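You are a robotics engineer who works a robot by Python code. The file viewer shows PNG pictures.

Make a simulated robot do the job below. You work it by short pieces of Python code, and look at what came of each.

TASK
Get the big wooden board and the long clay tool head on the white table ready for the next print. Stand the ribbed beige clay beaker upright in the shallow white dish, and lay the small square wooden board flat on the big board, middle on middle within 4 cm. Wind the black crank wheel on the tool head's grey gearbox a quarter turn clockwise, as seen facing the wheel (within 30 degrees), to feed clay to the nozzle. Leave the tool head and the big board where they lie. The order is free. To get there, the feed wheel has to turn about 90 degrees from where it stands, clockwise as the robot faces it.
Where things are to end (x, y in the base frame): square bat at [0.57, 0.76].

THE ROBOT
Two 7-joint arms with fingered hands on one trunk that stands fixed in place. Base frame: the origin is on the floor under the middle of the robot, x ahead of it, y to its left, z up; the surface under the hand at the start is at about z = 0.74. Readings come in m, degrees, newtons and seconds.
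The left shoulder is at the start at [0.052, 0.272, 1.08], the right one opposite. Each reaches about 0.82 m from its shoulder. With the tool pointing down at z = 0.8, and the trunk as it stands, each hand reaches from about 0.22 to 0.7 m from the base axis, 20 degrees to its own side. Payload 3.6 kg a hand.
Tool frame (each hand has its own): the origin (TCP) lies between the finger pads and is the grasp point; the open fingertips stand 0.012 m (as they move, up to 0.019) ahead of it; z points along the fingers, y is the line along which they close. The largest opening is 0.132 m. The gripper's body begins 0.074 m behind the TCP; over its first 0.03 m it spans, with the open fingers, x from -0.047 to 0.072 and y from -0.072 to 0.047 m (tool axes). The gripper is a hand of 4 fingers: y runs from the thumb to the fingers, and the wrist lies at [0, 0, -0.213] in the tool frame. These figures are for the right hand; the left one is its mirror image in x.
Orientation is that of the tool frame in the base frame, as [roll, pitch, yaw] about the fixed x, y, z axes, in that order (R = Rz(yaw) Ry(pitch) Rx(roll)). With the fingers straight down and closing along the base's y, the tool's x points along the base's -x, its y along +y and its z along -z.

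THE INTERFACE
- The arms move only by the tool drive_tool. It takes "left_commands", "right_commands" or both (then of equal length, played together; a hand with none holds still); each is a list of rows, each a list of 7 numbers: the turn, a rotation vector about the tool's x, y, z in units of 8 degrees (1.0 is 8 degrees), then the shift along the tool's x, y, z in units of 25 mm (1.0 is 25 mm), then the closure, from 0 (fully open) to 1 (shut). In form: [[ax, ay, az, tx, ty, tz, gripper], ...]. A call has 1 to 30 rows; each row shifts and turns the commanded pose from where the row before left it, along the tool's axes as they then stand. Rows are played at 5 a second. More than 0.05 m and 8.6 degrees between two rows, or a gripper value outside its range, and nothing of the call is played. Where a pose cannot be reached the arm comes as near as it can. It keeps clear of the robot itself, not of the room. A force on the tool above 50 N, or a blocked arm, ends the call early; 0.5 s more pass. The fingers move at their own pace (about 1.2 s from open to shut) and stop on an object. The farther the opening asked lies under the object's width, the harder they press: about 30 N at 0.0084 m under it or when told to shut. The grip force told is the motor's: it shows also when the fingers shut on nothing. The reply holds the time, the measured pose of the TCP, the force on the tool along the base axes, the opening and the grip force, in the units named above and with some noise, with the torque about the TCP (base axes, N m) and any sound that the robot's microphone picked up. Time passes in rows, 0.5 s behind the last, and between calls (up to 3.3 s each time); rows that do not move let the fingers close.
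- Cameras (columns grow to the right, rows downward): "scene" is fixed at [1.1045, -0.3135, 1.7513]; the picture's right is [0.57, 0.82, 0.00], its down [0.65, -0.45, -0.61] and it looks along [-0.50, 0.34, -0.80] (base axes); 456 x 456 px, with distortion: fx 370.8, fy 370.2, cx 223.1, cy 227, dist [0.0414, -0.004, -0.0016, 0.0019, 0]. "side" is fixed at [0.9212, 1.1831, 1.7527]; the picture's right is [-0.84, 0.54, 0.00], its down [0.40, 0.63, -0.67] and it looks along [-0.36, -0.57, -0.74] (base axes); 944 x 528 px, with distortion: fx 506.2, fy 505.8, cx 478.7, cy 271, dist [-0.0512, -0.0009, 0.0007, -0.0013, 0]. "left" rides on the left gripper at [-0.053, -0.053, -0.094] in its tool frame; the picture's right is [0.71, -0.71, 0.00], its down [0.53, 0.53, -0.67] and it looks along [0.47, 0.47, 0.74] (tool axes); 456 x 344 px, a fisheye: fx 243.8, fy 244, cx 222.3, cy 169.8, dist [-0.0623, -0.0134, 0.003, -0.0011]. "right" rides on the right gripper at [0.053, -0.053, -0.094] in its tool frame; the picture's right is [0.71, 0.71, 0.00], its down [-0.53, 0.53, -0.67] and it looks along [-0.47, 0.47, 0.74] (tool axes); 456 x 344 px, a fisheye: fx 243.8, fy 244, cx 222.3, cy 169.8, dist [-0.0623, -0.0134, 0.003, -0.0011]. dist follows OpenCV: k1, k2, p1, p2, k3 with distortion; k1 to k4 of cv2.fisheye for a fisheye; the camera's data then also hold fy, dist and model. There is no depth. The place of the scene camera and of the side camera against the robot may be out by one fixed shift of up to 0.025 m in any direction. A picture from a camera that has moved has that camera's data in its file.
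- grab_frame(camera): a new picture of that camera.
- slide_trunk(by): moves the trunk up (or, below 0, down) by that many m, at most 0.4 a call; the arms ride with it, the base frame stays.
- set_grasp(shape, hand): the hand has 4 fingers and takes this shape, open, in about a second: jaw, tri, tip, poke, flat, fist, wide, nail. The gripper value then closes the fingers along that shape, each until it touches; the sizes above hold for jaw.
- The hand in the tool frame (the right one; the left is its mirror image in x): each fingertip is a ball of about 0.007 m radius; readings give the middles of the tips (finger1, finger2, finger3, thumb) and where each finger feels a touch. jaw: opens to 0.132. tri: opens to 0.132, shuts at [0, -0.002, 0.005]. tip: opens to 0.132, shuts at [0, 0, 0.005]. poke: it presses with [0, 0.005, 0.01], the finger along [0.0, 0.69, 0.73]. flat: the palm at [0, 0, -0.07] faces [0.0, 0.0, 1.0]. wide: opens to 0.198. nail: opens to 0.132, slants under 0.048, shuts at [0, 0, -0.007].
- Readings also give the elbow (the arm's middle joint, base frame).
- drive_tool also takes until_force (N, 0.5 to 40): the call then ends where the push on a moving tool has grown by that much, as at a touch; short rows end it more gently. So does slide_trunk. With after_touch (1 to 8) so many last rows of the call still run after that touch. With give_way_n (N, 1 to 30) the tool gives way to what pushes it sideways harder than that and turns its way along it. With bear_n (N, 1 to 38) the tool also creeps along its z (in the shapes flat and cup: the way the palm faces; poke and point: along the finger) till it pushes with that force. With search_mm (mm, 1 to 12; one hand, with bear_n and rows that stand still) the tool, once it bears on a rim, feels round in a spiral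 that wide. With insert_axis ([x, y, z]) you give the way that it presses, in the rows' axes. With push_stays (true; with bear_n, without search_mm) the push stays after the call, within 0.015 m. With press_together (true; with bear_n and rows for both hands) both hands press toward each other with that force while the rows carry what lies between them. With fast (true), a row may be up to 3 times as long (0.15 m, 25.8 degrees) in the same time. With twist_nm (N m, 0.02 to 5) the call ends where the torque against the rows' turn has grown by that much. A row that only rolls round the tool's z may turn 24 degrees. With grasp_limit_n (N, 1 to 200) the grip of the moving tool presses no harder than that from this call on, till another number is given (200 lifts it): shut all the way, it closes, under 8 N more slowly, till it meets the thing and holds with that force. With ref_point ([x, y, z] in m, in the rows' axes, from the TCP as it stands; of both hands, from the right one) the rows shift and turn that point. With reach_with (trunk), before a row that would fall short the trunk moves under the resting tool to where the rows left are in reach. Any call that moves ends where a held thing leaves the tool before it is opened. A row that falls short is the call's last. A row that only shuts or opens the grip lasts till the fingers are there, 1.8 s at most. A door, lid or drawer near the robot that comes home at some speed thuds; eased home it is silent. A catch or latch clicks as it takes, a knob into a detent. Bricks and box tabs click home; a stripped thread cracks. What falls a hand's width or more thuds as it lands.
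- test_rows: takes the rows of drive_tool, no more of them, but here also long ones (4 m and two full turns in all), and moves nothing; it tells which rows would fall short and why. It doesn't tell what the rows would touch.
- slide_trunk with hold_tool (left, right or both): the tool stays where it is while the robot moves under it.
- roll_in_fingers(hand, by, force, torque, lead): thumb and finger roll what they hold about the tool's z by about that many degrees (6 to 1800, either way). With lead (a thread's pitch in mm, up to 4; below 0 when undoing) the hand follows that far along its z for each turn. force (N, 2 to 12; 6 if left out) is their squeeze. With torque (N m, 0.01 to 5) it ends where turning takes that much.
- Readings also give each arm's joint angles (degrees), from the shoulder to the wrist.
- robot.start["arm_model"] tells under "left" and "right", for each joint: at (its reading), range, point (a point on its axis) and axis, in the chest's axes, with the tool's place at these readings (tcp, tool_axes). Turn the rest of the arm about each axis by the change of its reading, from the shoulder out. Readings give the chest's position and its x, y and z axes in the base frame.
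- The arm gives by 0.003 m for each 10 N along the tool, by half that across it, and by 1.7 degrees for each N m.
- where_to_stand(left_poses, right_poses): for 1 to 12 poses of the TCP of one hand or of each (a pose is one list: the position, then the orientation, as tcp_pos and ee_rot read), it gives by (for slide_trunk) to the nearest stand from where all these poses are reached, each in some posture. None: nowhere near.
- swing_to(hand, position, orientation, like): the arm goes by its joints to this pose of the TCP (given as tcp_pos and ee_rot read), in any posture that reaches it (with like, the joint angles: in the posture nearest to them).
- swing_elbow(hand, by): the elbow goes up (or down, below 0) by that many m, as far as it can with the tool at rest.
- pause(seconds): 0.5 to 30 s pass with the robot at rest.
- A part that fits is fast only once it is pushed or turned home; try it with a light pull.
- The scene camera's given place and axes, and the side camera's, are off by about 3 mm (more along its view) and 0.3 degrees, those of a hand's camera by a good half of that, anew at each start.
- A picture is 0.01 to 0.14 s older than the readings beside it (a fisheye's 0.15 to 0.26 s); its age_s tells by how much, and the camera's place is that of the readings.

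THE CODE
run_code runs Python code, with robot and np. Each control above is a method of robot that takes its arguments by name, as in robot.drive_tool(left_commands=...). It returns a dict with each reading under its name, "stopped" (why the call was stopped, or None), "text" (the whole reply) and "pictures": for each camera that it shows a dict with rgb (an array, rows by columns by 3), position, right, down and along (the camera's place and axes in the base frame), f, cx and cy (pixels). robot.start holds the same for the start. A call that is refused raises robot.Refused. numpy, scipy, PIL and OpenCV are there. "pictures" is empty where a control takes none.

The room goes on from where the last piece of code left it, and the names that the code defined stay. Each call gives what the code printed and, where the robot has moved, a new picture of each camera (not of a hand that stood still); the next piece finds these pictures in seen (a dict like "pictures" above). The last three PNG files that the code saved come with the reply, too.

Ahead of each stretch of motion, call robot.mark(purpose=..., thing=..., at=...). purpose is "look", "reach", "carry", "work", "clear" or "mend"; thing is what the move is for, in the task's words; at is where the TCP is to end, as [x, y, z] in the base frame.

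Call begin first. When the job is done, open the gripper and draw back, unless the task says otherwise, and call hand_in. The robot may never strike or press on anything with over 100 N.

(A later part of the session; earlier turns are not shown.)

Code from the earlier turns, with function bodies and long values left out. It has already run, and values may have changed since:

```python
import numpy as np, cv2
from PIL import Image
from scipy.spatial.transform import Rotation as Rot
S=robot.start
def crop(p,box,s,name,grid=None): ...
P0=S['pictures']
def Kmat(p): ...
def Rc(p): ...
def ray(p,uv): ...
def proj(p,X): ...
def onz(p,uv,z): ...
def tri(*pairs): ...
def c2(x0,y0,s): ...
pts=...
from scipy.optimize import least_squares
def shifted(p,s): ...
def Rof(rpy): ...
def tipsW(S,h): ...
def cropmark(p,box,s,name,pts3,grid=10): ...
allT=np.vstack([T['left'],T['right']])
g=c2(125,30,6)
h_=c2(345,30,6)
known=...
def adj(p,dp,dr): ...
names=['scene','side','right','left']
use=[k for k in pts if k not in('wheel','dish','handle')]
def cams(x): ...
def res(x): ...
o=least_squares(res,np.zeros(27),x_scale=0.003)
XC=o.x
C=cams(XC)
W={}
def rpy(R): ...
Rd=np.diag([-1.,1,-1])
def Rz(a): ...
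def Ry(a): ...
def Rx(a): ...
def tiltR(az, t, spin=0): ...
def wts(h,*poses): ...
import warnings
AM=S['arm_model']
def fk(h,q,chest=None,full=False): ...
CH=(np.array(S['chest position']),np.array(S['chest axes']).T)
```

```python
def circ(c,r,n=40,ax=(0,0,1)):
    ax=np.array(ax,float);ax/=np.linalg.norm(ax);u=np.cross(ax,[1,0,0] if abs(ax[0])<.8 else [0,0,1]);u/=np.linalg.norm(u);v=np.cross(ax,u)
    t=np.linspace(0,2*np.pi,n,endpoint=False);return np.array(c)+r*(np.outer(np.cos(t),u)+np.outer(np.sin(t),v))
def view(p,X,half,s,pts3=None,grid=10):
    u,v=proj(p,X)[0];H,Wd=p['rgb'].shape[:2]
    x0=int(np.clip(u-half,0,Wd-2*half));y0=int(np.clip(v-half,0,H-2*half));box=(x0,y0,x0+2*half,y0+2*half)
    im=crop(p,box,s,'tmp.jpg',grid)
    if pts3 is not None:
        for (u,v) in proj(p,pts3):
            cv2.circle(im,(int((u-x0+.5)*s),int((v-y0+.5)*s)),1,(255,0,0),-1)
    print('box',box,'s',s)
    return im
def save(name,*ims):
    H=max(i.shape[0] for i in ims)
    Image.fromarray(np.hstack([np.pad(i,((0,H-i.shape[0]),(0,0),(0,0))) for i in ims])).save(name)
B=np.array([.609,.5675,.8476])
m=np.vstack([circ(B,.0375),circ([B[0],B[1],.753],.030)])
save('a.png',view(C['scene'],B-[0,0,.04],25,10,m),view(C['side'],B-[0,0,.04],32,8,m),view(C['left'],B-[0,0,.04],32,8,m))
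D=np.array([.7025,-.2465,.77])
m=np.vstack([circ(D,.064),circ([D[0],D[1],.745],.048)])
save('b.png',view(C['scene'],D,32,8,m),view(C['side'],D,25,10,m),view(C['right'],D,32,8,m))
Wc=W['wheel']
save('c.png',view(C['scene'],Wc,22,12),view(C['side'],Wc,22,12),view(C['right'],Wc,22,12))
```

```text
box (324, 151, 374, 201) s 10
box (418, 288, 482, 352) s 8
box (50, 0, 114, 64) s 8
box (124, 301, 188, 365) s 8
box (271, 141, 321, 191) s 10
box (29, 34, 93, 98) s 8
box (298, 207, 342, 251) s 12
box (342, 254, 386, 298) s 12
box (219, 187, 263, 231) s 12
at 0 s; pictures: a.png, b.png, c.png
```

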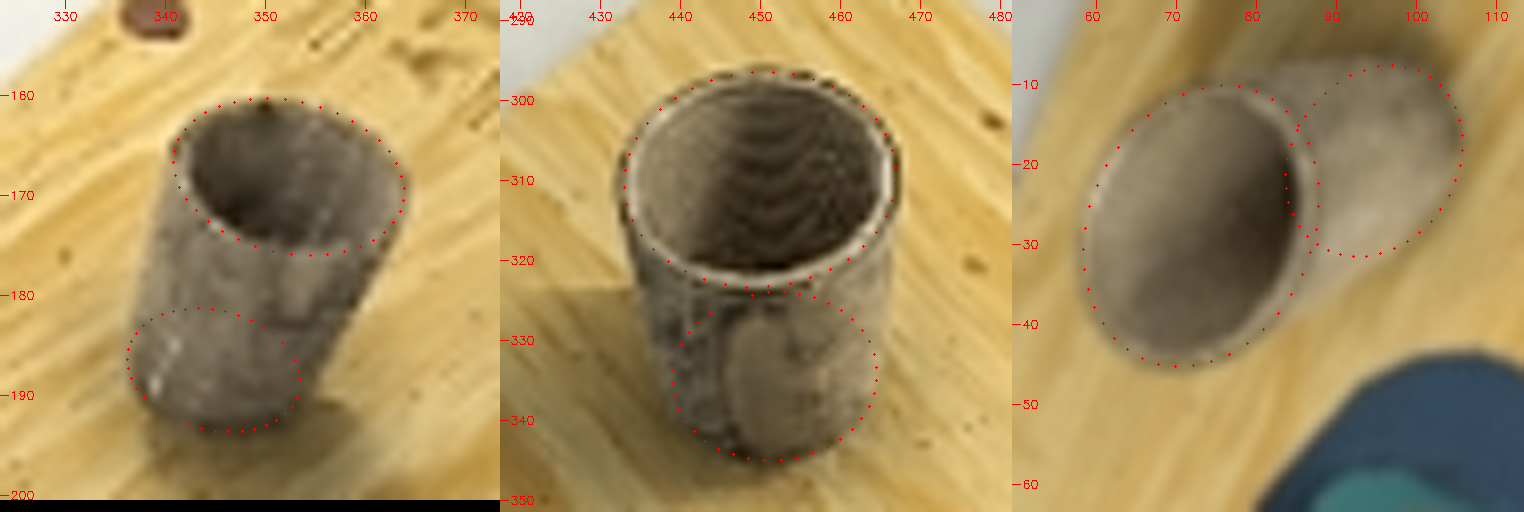

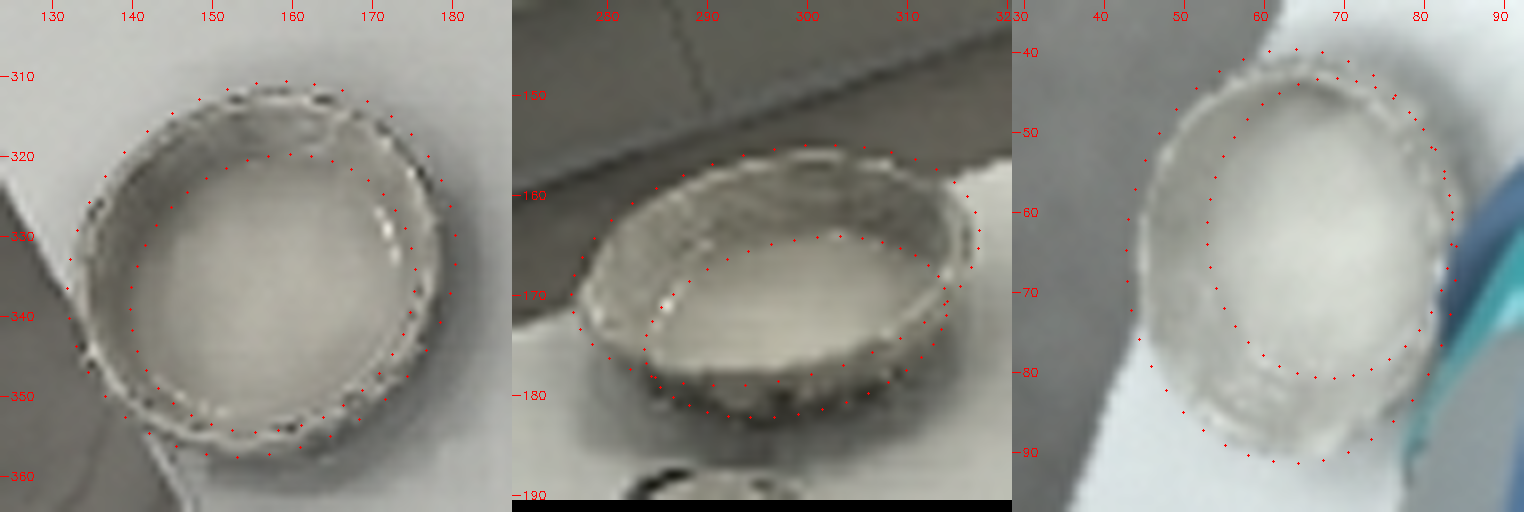

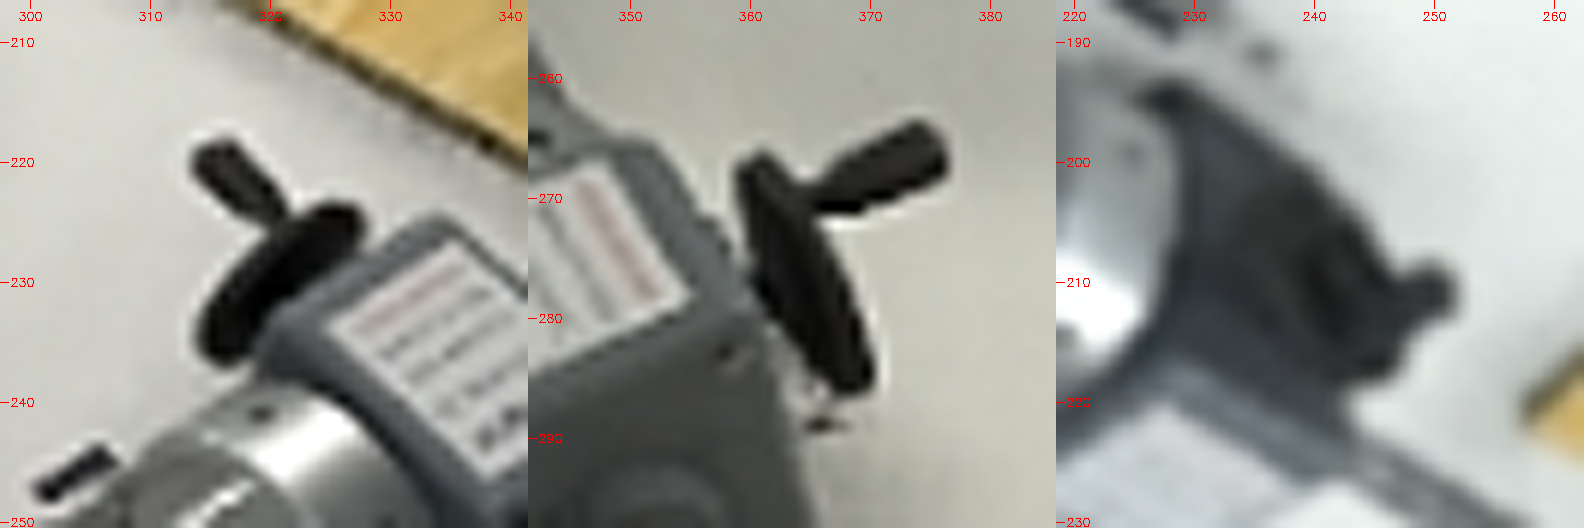

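```python
for z in(0.56,0.66,0.76,0.86,0.96):
    out=[]
    for x in np.arange(.60,.70,.01):
        out.append((round(x,2),wts('left',([x,.272,z],Rd))[4:]))
    print(z,out)
Lp=[([.609,.5675,.823],tiltR(28,25,28)),([.609,.5675,.87],tiltR(28,25,28)),([.49,.19,.81],tiltR(-5,25,-5)),([.48,.02,.735],Rd),([.50,.63,.75],Rd),([.50,.63,.79],Rd)]
Rp=[([.49,.19,.81],tiltR(48,28,48)),([.702,-.2465,.815],tiltR(2,28,2)),([.702,-.2465,.87],tiltR(2,28,2))]
print([wts('left',p) for p in Lp],[wts('right',p) for p in Rp])
print(wts('left',*Lp),wts('right',*Rp))
```

```text
0.56 [(np.float64(0.6), '-0.3'), (np.float64(0.61), '-0.3'), (np.float64(0.62), '-0.3'), (np.float64(0.63), '-0.3'), (np.float64(0.64), '-0.3'), (np.float64(0.65), '-0.3'), (np.float64(0.66), '-0.3'), (np.float64(0.67), '-0.3'), (np.float64(0.68), '-0.3'), (np.float64(0.69), '-0.3')]
0.66 [(np.float64(0.6), '-0.3'), (np.float64(0.61), '-0.3'), (np.float64(0.62), '-0.3'), (np.float64(0.63), '-0.3'), (np.float64(0.64), '-0.3'), (np.float64(0.65), '-0.3'), (np.float64(0.66), '-0.3'), (np.float64(0.67), '-0.3'), (np.float64(0.68), '-0.3'), (np.float64(0.69), '-0.3')]
0.76 [(np.float64(0.6), '-0.2'), (np.float64(0.61), '-0.2'), (np.float64(0.62), '-0.2'), (np.float64(0.63), '-0.2'), (np.float64(0.64), '-0.2'), (np.float64(0.65), '-0.2'), (np.float64(0.66), '-0.2'), (np.float64(0.67), 'None'), (np.float64(0.68), 'None'), (np.float64(0.69), 'None')]
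0.86 [(np.float64(0.6), '-0.1'), (np.float64(0.61), '-0.1'), (np.float64(0.62), '-0.1'), (np.float64(0.63), '-0.1'), (np.float64(0.64), 'None'), (np.float64(0.65), 'None'), (np.float64(0.66), 'None'), (np.float64(0.67), 'None'), (np.float64(0.68), 'None'), (np.float64(0.69), 'None')]
0.96 [(np.float64(0.6), '0.0'), (np.float64(0.61), '0.0'), (np.float64(0.62), 'None'), (np.float64(0.63), 'None'), (np.float64(0.64), 'None'), (np.float64(0.65), 'None'), (np.float64(0.66), 'None'), (np.float64(0.67), 'None'), (np.float64(0.68), 'None'), (np.float64(0.69), 'None')]
['by: -0.2', 'by: -0.1', 'by: 0.0', 'by: 0.0', 'by: -0.2', 'by: -0.2'] ['by: -0.1', 'by: -0.2', 'by: -0.1']
by: None by: -0.2
at 0 s; pictures: scene, side
```

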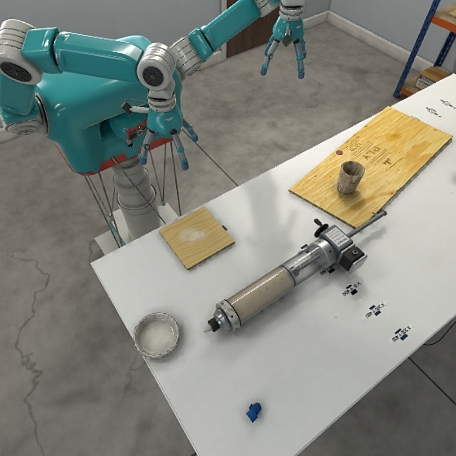

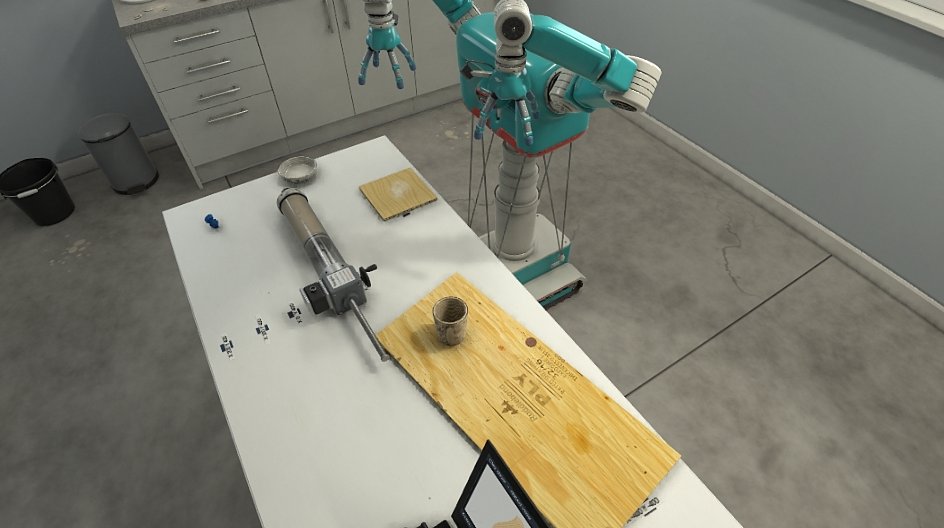

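```python
anchor=Lp[4]
for p in Lp: print(p[0],wts('left',anchor,p))
print('spot')
for xy in[(.49,.19),(.53,.2),(.56,.2),(.58,.18),(.52,-.15)]:
    az=np.degrees(np.arctan2(xy[1]-.272,xy[0]-.1));azr=np.degrees(np.arctan2(xy[1]+.272,xy[0]-.1))
    print(xy,[wts('left',anchor,([*xy,.81],tiltR(az,t,az))) for t in(15,25,35)],[wts('right',Rp[1],([*xy,.81],tiltR(azr,t,azr))) for t in(20,28,35)])
print('bat',[(s,wts('left',anchor,([.48,.02,.735],Rz(s)@Rd))) for s in(0,90,180,-90)])
```

```text
[0.609, 0.5675, 0.823] by: -0.2
[0.609, 0.5675, 0.87] by: -0.2
[0.49, 0.19, 0.81] by: -0.2
[0.48, 0.02, 0.735] by: None
[0.5, 0.63, 0.75] by: -0.2
[0.5, 0.63, 0.79] by: -0.2
spot
(0.49, 0.19) ['by: -0.2', 'by: -0.2', 'by: -0.2'] ['by: -0.3', 'by: -0.2', 'by: -0.2']
(0.53, 0.2) ['by: -0.2', 'by: -0.2', 'by: -0.2'] ['by: None', 'by: -0.3', 'by: -0.2']
(0.56, 0.2) ['by: -0.2', 'by: -0.2', 'by: -0.2'] ['by: None', 'by: None', 'by: -0.2']
(0.58, 0.18) ['by: -0.2', 'by: -0.2', 'by: -0.2'] ['by: None', 'by: None', 'by: -0.2']
(0.52, -0.15) ['by: None', 'by: None', 'by: None'] ['by: -0.2', 'by: -0.2', 'by: -0.2']
bat [(0, 'by: None'), (90, 'by: -0.3'), (180, 'by: -0.3'), (-90, 'by: -0.3')]
at 0 s; pictures: scene, side
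```

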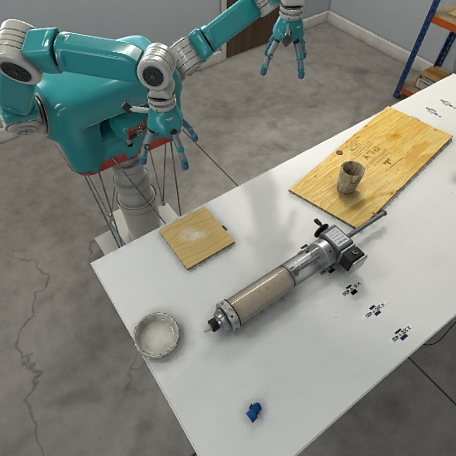

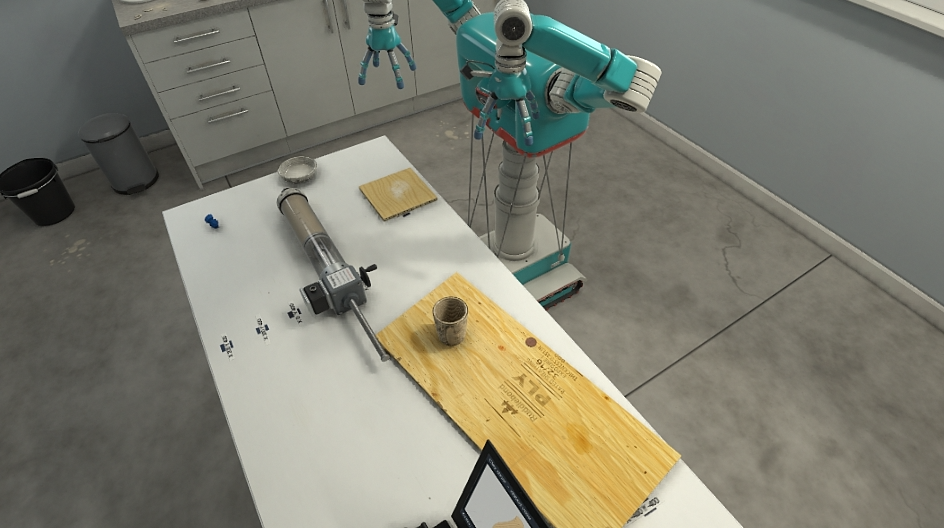

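```python
robot.mark(purpose='reach',thing='ribbed beige clay beaker',at=[0.366,0.42,0.957])
r=robot.slide_trunk(by=-0.2);print(r['text']);ST=r
```

```text
time_s: 3.5
left_tcp_pos: [0.3869, 0.4192, 0.9332]
left_ee_rot: [-180.0, -4.1, -180.0]
left_force: [0.2, -0.3, 0.2]
left_moment: [0.01, -0.01, -0.01]
left_opening: 0.132
left_grip_force: 0.0
left_shape: jaw
left_fingertips: [[-0.0731, 0.0001, 0.0052], [0.0, 0.0721, 0.0051], [0.0729, -0.0005, 0.0051], [0.0003, -0.0737, 0.0048]]
left_joint angles: [168.7, 97.0, -120.3, 98.8, -55.6, 115.3, -56.7]
left_elbow: [0.1697, 0.5391, 1.0258]
right_tcp_pos: [0.4452, -0.0126, 0.9121]
right_ee_rot: [180.0, -0.1, -180.0]
right_force: [0.5, 0.1, -0.8]
right_moment: [0.01, 0.01, -0.01]
right_opening: 0.1318
right_grip_force: 0.1
right_shape: jaw
right_fingertips: [[0.0722, 0.0001, 0.0044], [0.0004, 0.0713, 0.0049], [-0.0714, -0.0007, 0.0054], [-0.0002, -0.0731, 0.0045]]
right_joint angles: [156.0, 36.5, -105.1, 78.7, -36.8, 88.0, 153.6]
right_elbow: [0.3007, -0.2665, 1.1131]
trunk travel left (down, up): [-0.125, 0.551]
chest position: [0.0596, -0.0002, 0.848]
chest axes: [[0.9594, -0.0001, -0.282], [0.0, 1.0, -0.0001], [0.282, 0.0, 0.9594]]
the left hand was carried 0.021 m aside
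at 4 s; pictures: scene, right, left, side
```

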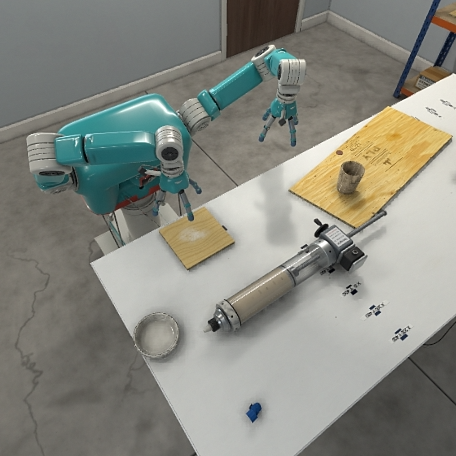

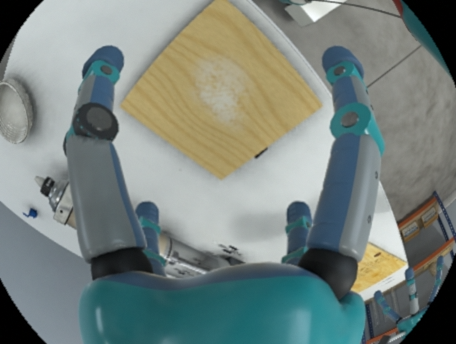

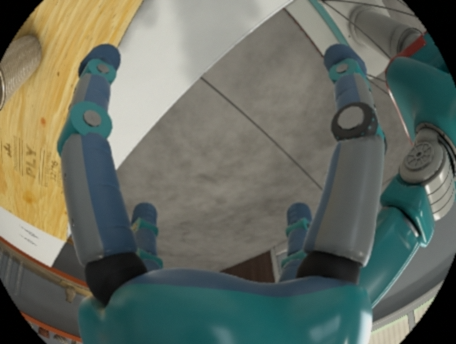

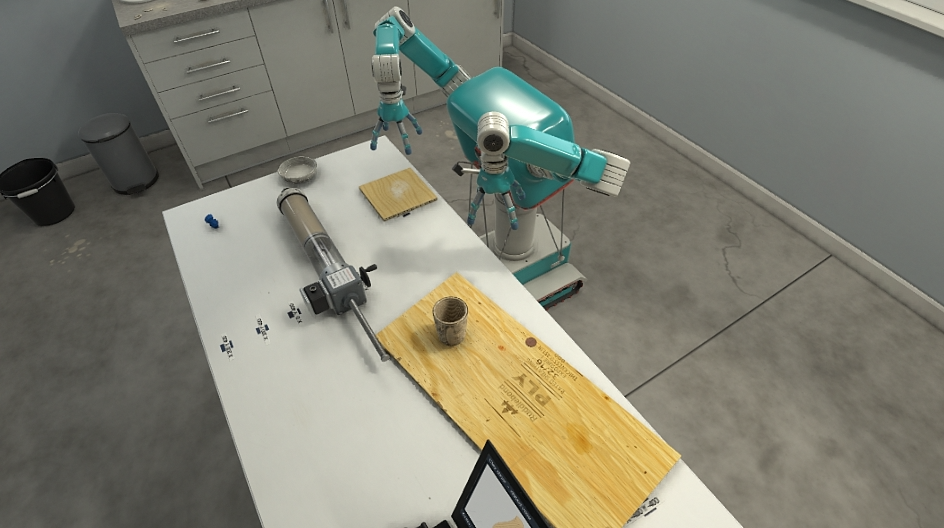

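```python
P1=seen; S1=ST
from scipy.interpolate import PchipInterpolator
from scipy.spatial.transform import Slerp
def upd(r):
    global ST,CH
    ST=r
    if 'chest position' in r: CH=(np.array(r['chest position']),np.array(r['chest axes']).T)
upd(ST)
def pose(h): return np.array(ST[h+'_tcp_pos'],float),Rof(ST[h+'_ee_rot'])
def path(start,wps,v=0.035,w=7.0,n=None,ease=True):
    """start=(p,R,g); wps list of (p,R,g). returns list of poses, smooth"""
    K=[start]+list(wps)
    P=np.array([k[0] for k in K],float);Rs=Rot.from_matrix(np.array([k[1] for k in K]));G=np.array([k[2] for k in K],float)
    d=np.array([max(np.linalg.norm(P[i+1]-P[i])/v,np.degrees((Rs[i].inv()*Rs[i+1]).magnitude())/w,1e-3) for i in range(len(K)-1)])
    s=np.r_[0,np.cumsum(d)]
    fp=PchipInterpolator(s,P) if len(K)>2 else (lambda t:P[0]+np.outer(t/s[-1],P[1]-P[0]))
    sl=Slerp(s,Rs)
    if n is None: n=int(np.ceil(s[-1]))+(2 if ease else 0)
    wt=np.ones(n)
    if ease and n>=5: wt[0]=wt[-1]=.35;wt[1]=wt[-2]=.75
    t=np.clip(np.cumsum(wt)/wt.sum()*s[-1],0,s[-1])
    return list(zip(fp(t),sl(t).as_matrix(),np.interp(t,s,G)))
def rows(start,ps):
    p,R=start[0],start[1];out=[]
    for q,Q,g in ps:
        out.append([*map(float,np.degrees(Rot.from_matrix(R.T@Q).as_rotvec())/8),*map(float,R.T@(q-p)/.025),float(np.clip(g,0,1))]);p,R=q,Q
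    return out
def mx(rw):
    a=np.array(rw);return len(a),round(np.linalg.norm(a[:,:3],axis=1).max()*8,1),round(np.linalg.norm(a[:,3:6],axis=1).max()*.025,4)
def test(h,wps):
    st=(*pose(h),0);r=robot.test_rows(**{h+'_commands':rows(st,wps)});return r['text']
def ik(h,p,R,q0,elbow=None):
    m=AM[h];lo=np.array(m['range'])[:,0];hi=np.array(m['range'])[:,1];q0=np.clip(q0,lo+.1,hi-.1)
    def f(q):
        P,Q,ps=fk(h,q,full=True)
        return np.r_[(P-p)*1000,np.degrees(Rot.from_matrix(Q.T@R).as_rotvec())*3,(q-q0)*.01]
    o=least_squares(f,q0,bounds=(lo,hi),max_nfev=60);P,Q,ps=fk(h,o.x,full=True)
    return o.x,np.linalg.norm(o.fun[:6]),ps[3]
def brief(r,hs=('left','right')):
    upd(r);print('stopped:',r['stopped'])
    for l in r['text'].split('\n'):
        if l.startswith(('left_','right_')) and not l.startswith(tuple(h+'_' for h in hs)):continue
        if l.startswith(('chest axes','trunk travel')):continue
        print(l)
print([np.round(fk(h,ST[h+'_joint angles'],full=True)[2][1],3) for h in('left','right')])
SP=np.array([.49,.19])
RL=tiltR(30,22,30)
RL2=tiltR(-5,22,-5)
Lw=[([.59,.556,.90],RL,0),([.609,.5675,.823],RL,0),([.609,.5675,.87],RL,0),([.53,.35,.87],tiltR(10,22,10),0),([*SP,.85],RL2,0),([*SP,.81],RL2,0)]
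Lw=[(np.array(p),R,g) for p,R,g in Lw]
print(test('left',Lw))
RR=tiltR(48,28,48);RR2=tiltR(3,28,3)
Rw=[([.465,.162,.89],RR,0),([*SP,.81],RR,0),([*SP,.87],RR,0),([.53,-.08,.9],tiltR(25,28,25),0),([.64,-.23,.9],RR2,0),([.702,-.2465,.87],RR2,0),([.702,-.2465,.815],RR2,0)]
Rw=[(np.array(p),R,g) for p,R,g in Rw]
print(test('right',Rw))
for h,ws in(('left',Lw),('right',Rw)):
    q=np.array(ST[h+'_joint angles'])
    for p,R,g in ws:
        q,e,el=ik(h,p,R,q);print(h,p,np.round(q),round(e,2),el)
```

```text
[array([0.093, 0.271, 0.879]), array([ 0.096, -0.271,  0.877])]
every row is in reach
left fingertips at the last pose, as now bent (base frame): [[0.559, 0.184, 0.834], [0.498, 0.262, 0.806], [0.424, 0.195, 0.779], [0.485, 0.117, 0.806]]
every row is in reach
right fingertips at the last pose, as now bent (base frame): [[0.641, -0.249, 0.777], [0.701, -0.174, 0.811], [0.768, -0.243, 0.845], [0.708, -0.319, 0.811]]
left [0.59  0.556 0.9  ] [ 148.   84. -126.   65.  -73.   81.  -58.] 0.0 [0.2391 0.5027 1.0329]
left [0.609  0.5675 0.823 ] [ 139.   84. -127.   68.  -72.   70.  -56.] 0.0 [0.2512 0.5096 1.0103]
left [0.609  0.5675 0.87  ] [ 142.   82. -126.   62.  -70.   77.  -60.] 0.0 [0.2553 0.499  1.023 ]
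left [0.53 0.35 0.87] [ 156.   86. -121.  106.  -74.   77.  -38.] 0.0 [0.2174 0.5053 1.0462]
left [0.49 0.19 0.85] [ 156.   71. -114.  117.  -69.   68.  -27.] 0.0 [0.2584 0.4404 1.085 ]
left [0.49 0.19 0.81] [ 152.   70. -116.  121.  -75.   63.  -22.] 0.0 [0.2693 0.44   1.0765]
right [0.465 0.162 0.89 ] [152.  22. -96.  76. -56.  60. 124.] 0.0 [ 0.3143 -0.1892  1.0868]
right [0.49 0.19 0.81] [ 146.   15. -100.   72.  -60.   52.  125.] 0.0 [ 0.3346 -0.1557  1.0453]
right [0.49 0.19 0.87] [149.  15. -96.  65. -56.  61. 120.] 0.0 [ 0.3235 -0.156   1.0599]
right [ 0.53 -0.08  0.9 ] [ 155.   56. -109.  100.  -62.   61.  133.] 0.0 [ 0.2874 -0.3679  1.106 ]
right [ 0.64 -0.23  0.9 ] [ 149.   61. -118.   82.  -65.   66.  130.] 0.0 [ 0.3016 -0.3987  1.0772]
right [ 0.702  -0.2465  0.87  ] [ 139.   54. -116.   66.  -64.   64.  120.] 0.0 [ 0.3409 -0.3755  1.0451]
right [ 0.702  -0.2465  0.815 ] [ 136.   55. -118.   72.  -67.   57.  125.] 0.0 [ 0.3465 -0.3845  1.0311]
at 4 s; pictures: scene, side
```

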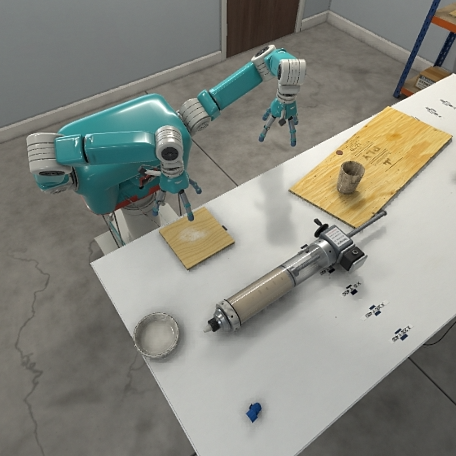

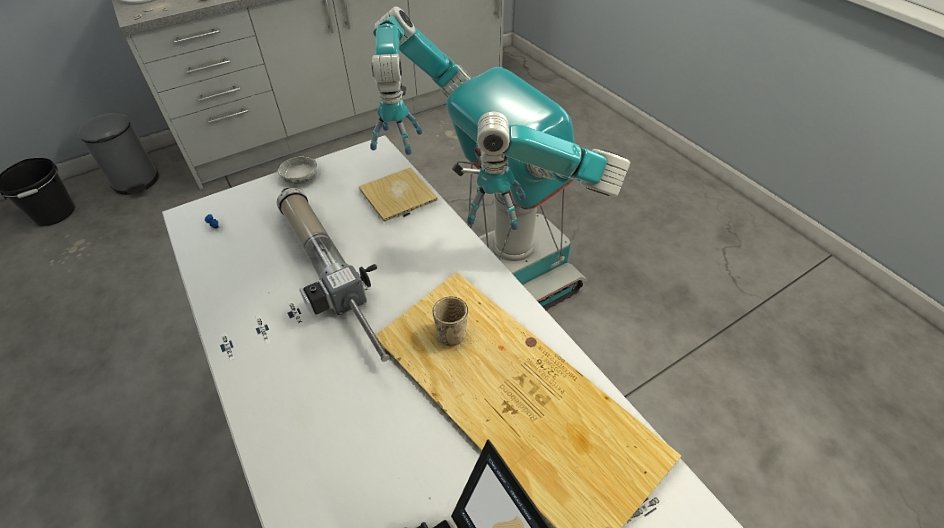

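```python
GR={'left':0.,'right':0.}
def go(h,wps,v=0.035,w=7.0,n=None,ease=True,extra=None,**kw):
    st=(*pose(h),GR[h]);wps=[(np.array(p,float),R,g) for p,R,g in wps]
    rw=rows(st,path(st,wps,v,w,n,ease))
    if extra: rw+=extra
    print('rows',mx(rw))
    r=robot.drive_tool(**{h+'_commands':rw},**kw);GR[h]=rw[-1][6];brief(r,(h,));return r
RL=tiltR(30,20,30)
BK=np.array([.609,.5675,.823])
pre=BK-RL[:,2]*0.06
robot.mark(purpose='reach',thing='ribbed beige clay beaker',at=BK.tolist())
r=robot.set_grasp(shape='tip',hand='left');upd(r);print(r['left_fingertips'])
r=go('left',[(pre+[-.05,-.032,.035],tiltR(28,15,25),0),(pre,RL,0)])
```

```text
[[-0.0932, -0.0002, -0.007], [0.0, 0.0721, 0.0051], [0.0929, 0.0003, -0.0068], [0.0003, -0.0737, 0.0048]]
rows (10, np.float64(5.2), np.float64(0.0325))
stopped: None
time_s: 7.6
left_tcp_pos: [0.5913, 0.5562, 0.8809]
left_ee_rot: [179.7, 20.0, -150.5]
left_force: [-0.2, 0.0, 1.0]
left_moment: [0.0, 0.01, -0.04]
left_opening: 0.1317
left_grip_force: 0.1
left_shape: tip
left_fingertips: [[-0.0966, -0.0002, -0.0101], [0.0, 0.0721, 0.0051], [0.0958, 0.0002, -0.0102], [0.0003, -0.0737, 0.0048]]
left_joint angles: [140.1, 85.5, -114.6, 65.4, -76.3, 84.7, -57.4]
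left_elbow: [0.2446, 0.5091, 1.013]
left joints allow a turn about the tool's z of: [110.0, -230.0]
chest position: [0.059, -0.0005, 0.8458]
at 8 s; pictures: scene, left, side
```

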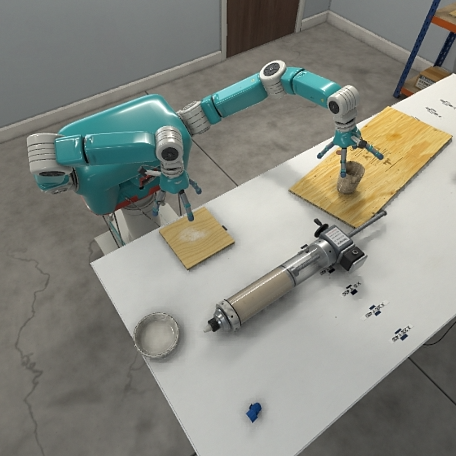

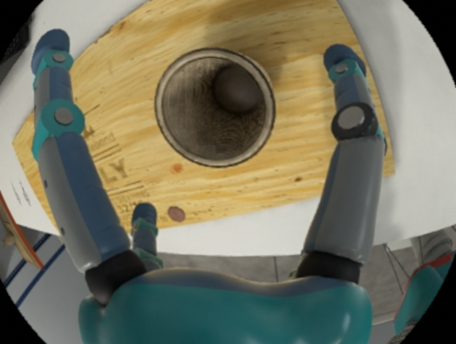

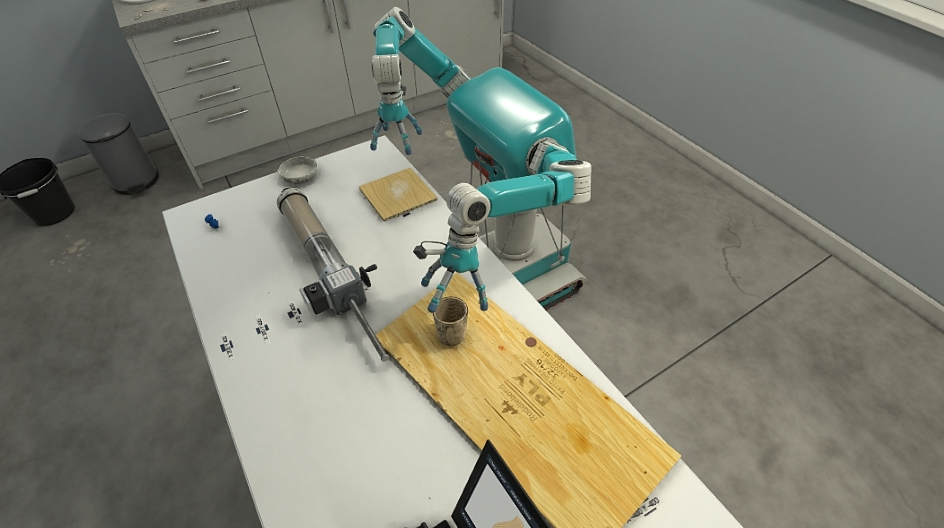

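```python
P2=seen;S2=ST
p=P2['left'];print(p['position'])
m=np.vstack([circ(B,.038),circ([B[0],B[1],.76],.026)])
im=view(p,B,75,6,m)
q=dict(p);q['rgb']=(255*(p['rgb']/255.)**0.5).astype(np.uint8)
save('a.png',im,view(q,B,75,6))
```

```text
[0.6342 0.5192 0.9864]
box (137, 36, 287, 186) s 6
box (137, 36, 287, 186) s 6
at 8 s; pictures: a.png
```

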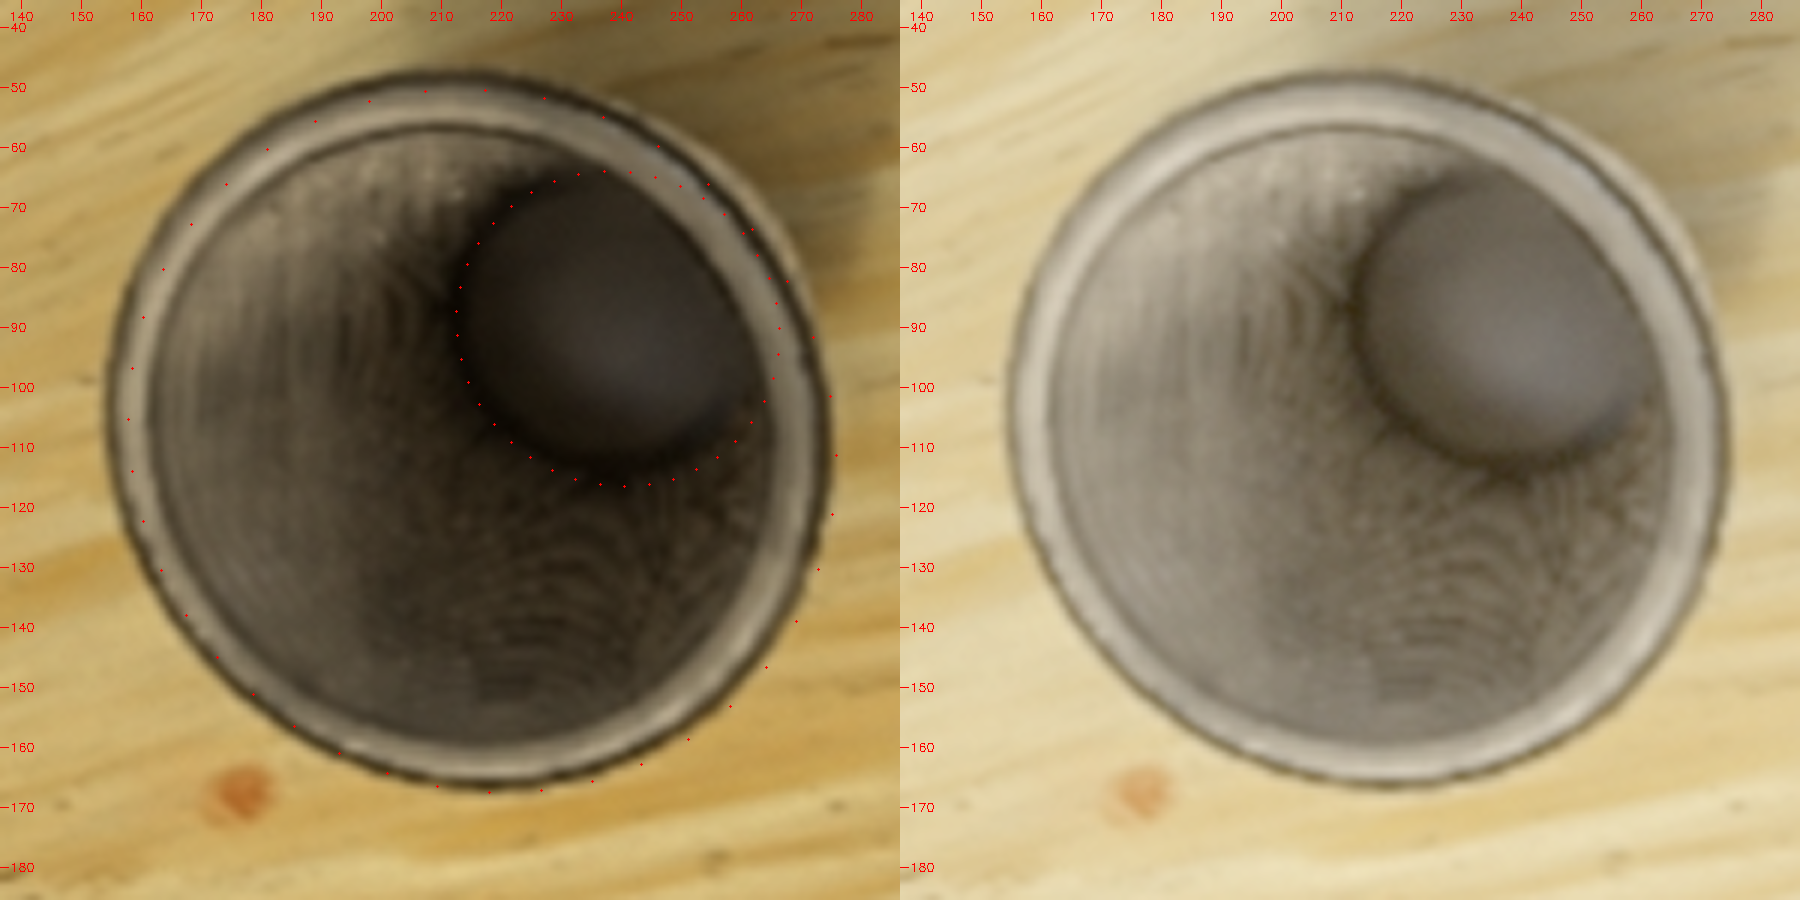

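```python
uv=proj(p,B)[0]+[-2.2,-1.8];B2=onz(p,uv,B[2]);print(B2)
BK=np.array([B2[0],B2[1],.823])
robot.mark(purpose='reach',thing='ribbed beige clay beaker',at=BK.tolist())
r=go('left',[(BK,RL,0.25)],v=0.016,extra=[[0,0,0,0,0,0,1.0]],grasp_limit_n=10)
```

```text
[0.6104 0.5686 0.8476]
rows (7, np.float64(0.1), np.float64(0.0148))
stopped: None
time_s: 11.6
left_tcp_pos: [0.6102, 0.57, 0.8226]
left_ee_rot: [-179.9, 20.1, -149.5]
left_force: [-0.2, 0.2, -0.8]
left_moment: [0.0, 0.06, 0.05]
left_opening: 0.0635
left_grip_force: 10.2
left_shape: tip
left_fingertips: [[-0.0873, 0.0, -0.0026], [-0.0004, 0.037, 0.0051], [0.0874, -0.0007, -0.002], [-0.0001, -0.0403, 0.0045]]
left_touch: [-, [-0.0004, 0.0317, 0.0051], -, [0.0, -0.0359, 0.0049]]
left_joint angles: [131.8, 85.1, -114.4, 65.3, -75.4, 76.5, -57.3]
left_elbow: [0.2597, 0.5125, 0.9958]
left joints allow a turn about the tool's z of: [110.0, -230.0]
chest position: [0.0591, -0.0005, 0.8458]
at 12 s; pictures: scene, left, side
```

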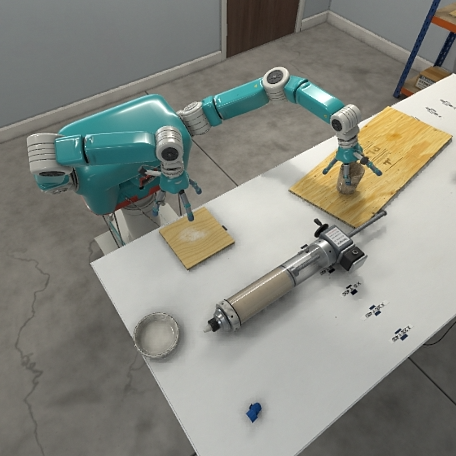

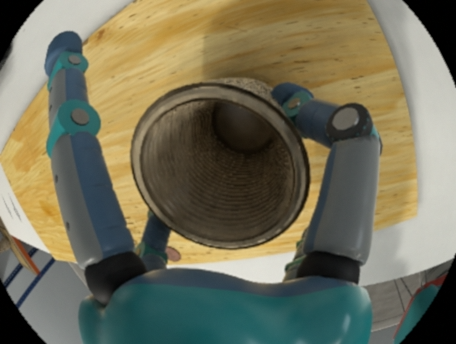

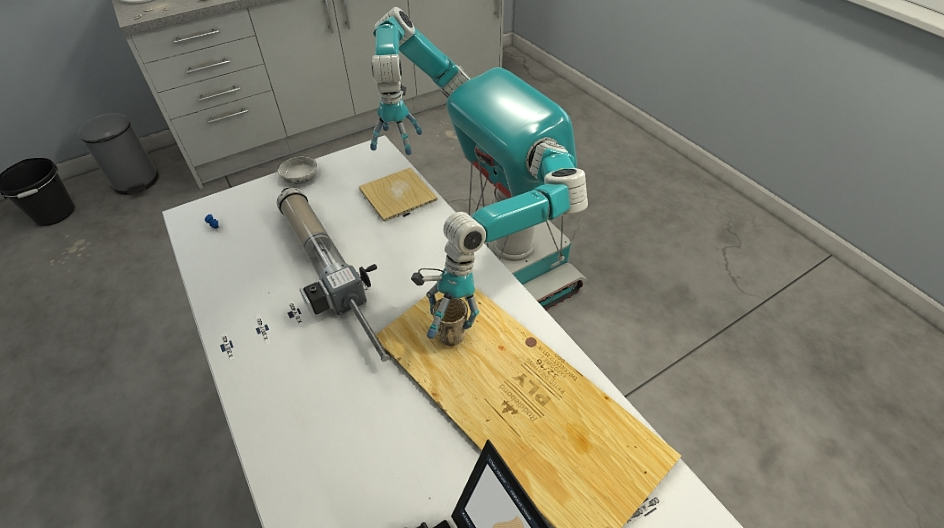

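```python
P3=seen;S3=ST
RL2=tiltR(-8,20,-8)
robot.mark(purpose='carry',thing='ribbed beige clay beaker',at=[.49,.19,.81])
p0,_=pose('left')
r=go('left',[(p0+[0,0,.02],RL,1),(p0+[-.02,-.04,.045],tiltR(27,20,27),1),([.50,.24,.86],tiltR(-3,20,-3),1),([.49,.19,.835],RL2,1),([.49,.19,.823],RL2,1)],v=0.03,extra=[[0,0,0,0,0,0,1.]]*2)
```

```text
rows (19, np.float64(2.9), np.float64(0.0349))
stopped: None
time_s: 15.5
left_tcp_pos: [0.4878, 0.1888, 0.8256]
left_ee_rot: [-179.8, 19.9, 171.9]
left_force: [-0.3, 0.3, -2.1]
left_mean force: [0.02, -0.03, -2.3]
left_moment: [0.02, 0.01, -0.01]
left_opening: 0.0635
left_grip_force: 10.4
left_shape: tip
left_fingertips: [[-0.0758, -0.0003, 0.0036], [-0.0004, 0.037, 0.0051], [0.0757, 0.0001, 0.004], [-0.0001, -0.0403, 0.0045]]
left_touch: [-, [0.0001, 0.0318, 0.0051], -, [-0.0001, -0.0359, 0.0057]]
left_joint angles: [144.9, 72.4, -103.8, 118.1, -72.9, 71.2, -27.5]
left_elbow: [0.2778, 0.4562, 1.0565]
left joints allow a turn about the tool's z of: [140.0, -210.0]
chest position: [0.0597, 0.0002, 0.8471]
at 16 s; pictures: scene, left, side
```

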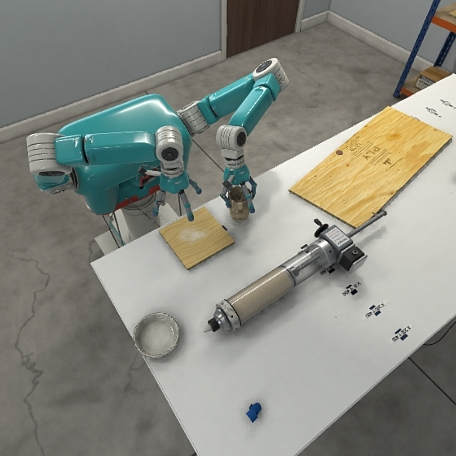

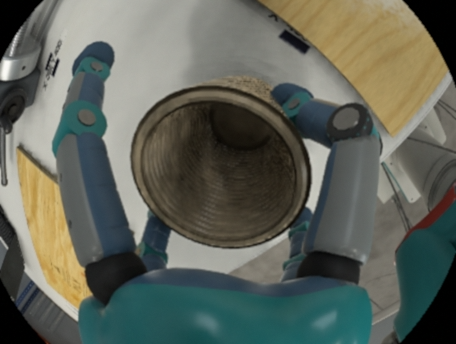

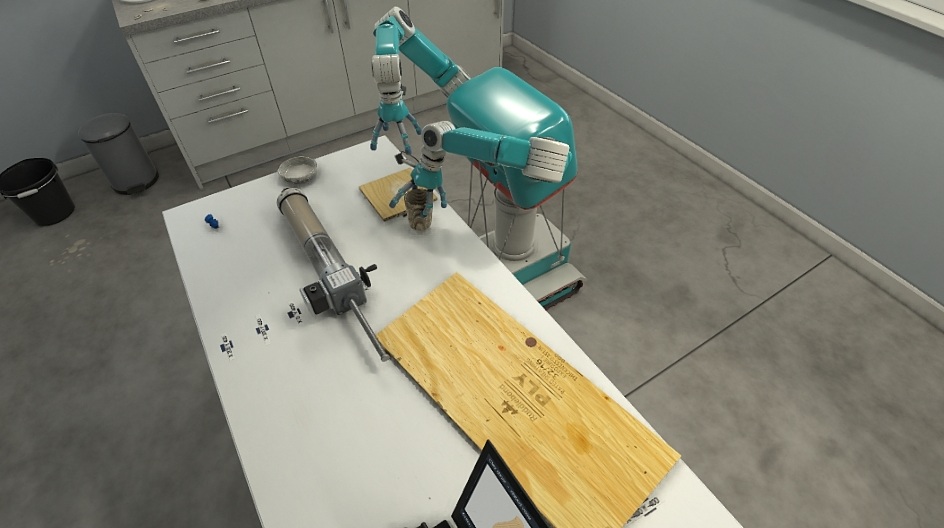

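```python
P4=seen;S4=ST
r=go('left',[([.489,.1895,.804],RL2,1)],n=6,ease=False,until_force=2.5)
```

```text
rows (6, np.float64(0.0), np.float64(0.0036))
stopped: stopped in row 6 (left hand): the force on the tool changed by as much as was asked; the commanded pose now lies on the row's line, as far along as the tool got
time_s: 17.2
left_tcp_pos: [0.4881, 0.1893, 0.8094]
left_ee_rot: [-179.8, 19.9, 172.0]
left_force: [0.0, 0.4, -0.1]
left_moment: [0.01, 0.03, 0.01]
left_opening: 0.0635
left_grip_force: 9.8
left_shape: tip
left_fingertips: [[-0.0758, -0.0003, 0.0036], [-0.0007, 0.0369, 0.005], [0.0757, 0.0001, 0.004], [-0.0001, -0.0403, 0.0045]]
left_touch: [-, [0.0003, 0.032, 0.0042], -, [-0.0001, -0.0361, 0.0052]]
left_joint angles: [144.1, 72.3, -105.3, 119.4, -74.7, 69.1, -26.3]
left_elbow: [0.2795, 0.4506, 1.0517]
left joints allow a turn about the tool's z of: [140.0, -210.0]
chest position: [0.0599, -0.0004, 0.848]
stopped in row 6 (left hand): the force on the tool changed by as much as was asked; the commanded pose now lies on the row's line, as far along as the tool got
at 17 s; pictures: scene, left, side
```

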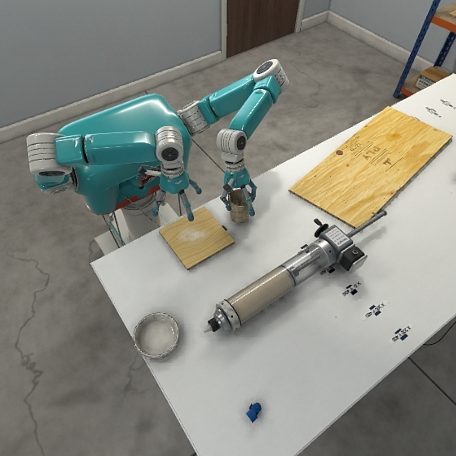

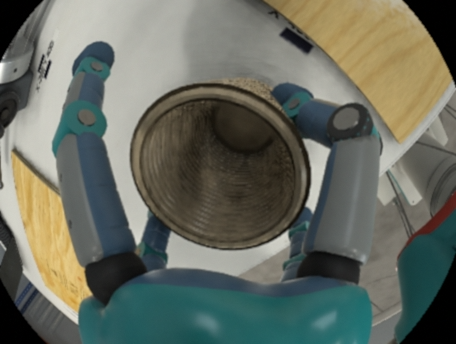

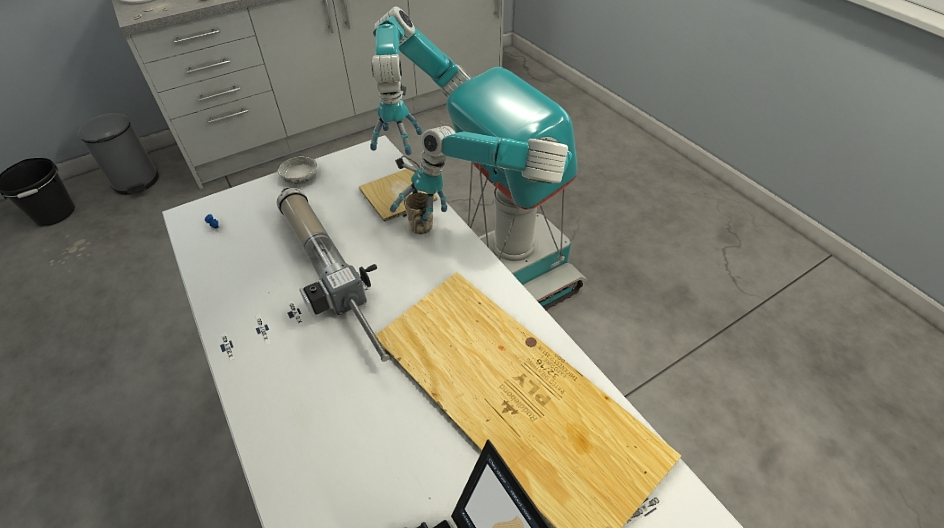

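```python
P5=seen;S5=ST
def fix(n,p):
    i=names.index(n)
    if i<2: return adj(p,XC[3+6*i:6+6*i]+XC[:3],XC[6+6*i:9+6*i])
    return p
def gam(p,g=0.5):
    q=dict(p);q['rgb']=(255*(p['rgb']/255.)**g).astype(np.uint8);return q
# average the fixed cameras' pictures for less grain
def avg(n,Ps):
    q=fix(n,Ps[0][n]);q['rgb']=np.mean([P[n]['rgb'].astype(float) for P in Ps],0).astype(np.uint8);return q
SC=avg('scene',[P0,P1,P2,P3,P4,P5]);SD=avg('side',[P0,P1,P2,P3,P4,P5])
save('a.png',view(gam(P4['left']),Wc,36,9),view(gam(P5['left']),Wc,36,9))
save('b.png',view(gam(SC,.6),Wc+[.03,0,0],36,11),view(gam(SD,.6),Wc+[.03,0,0],40,10))
a=c2(120,180,4);b=c2(260,130,4)
print('nozzle',[onz(SC,a(338,603),z) for z in(.78,.79)])
```

```text
box (0, 73, 72, 145) s 9
box (0, 76, 72, 148) s 9
box (291, 200, 363, 272) s 11
box (313, 241, 393, 321) s 10
nozzle [array([ 0.7723, -0.1401,  0.78  ]), array([ 0.7758, -0.142 ,  0.79  ])]
at 17 s; pictures: a.png, b.png
```

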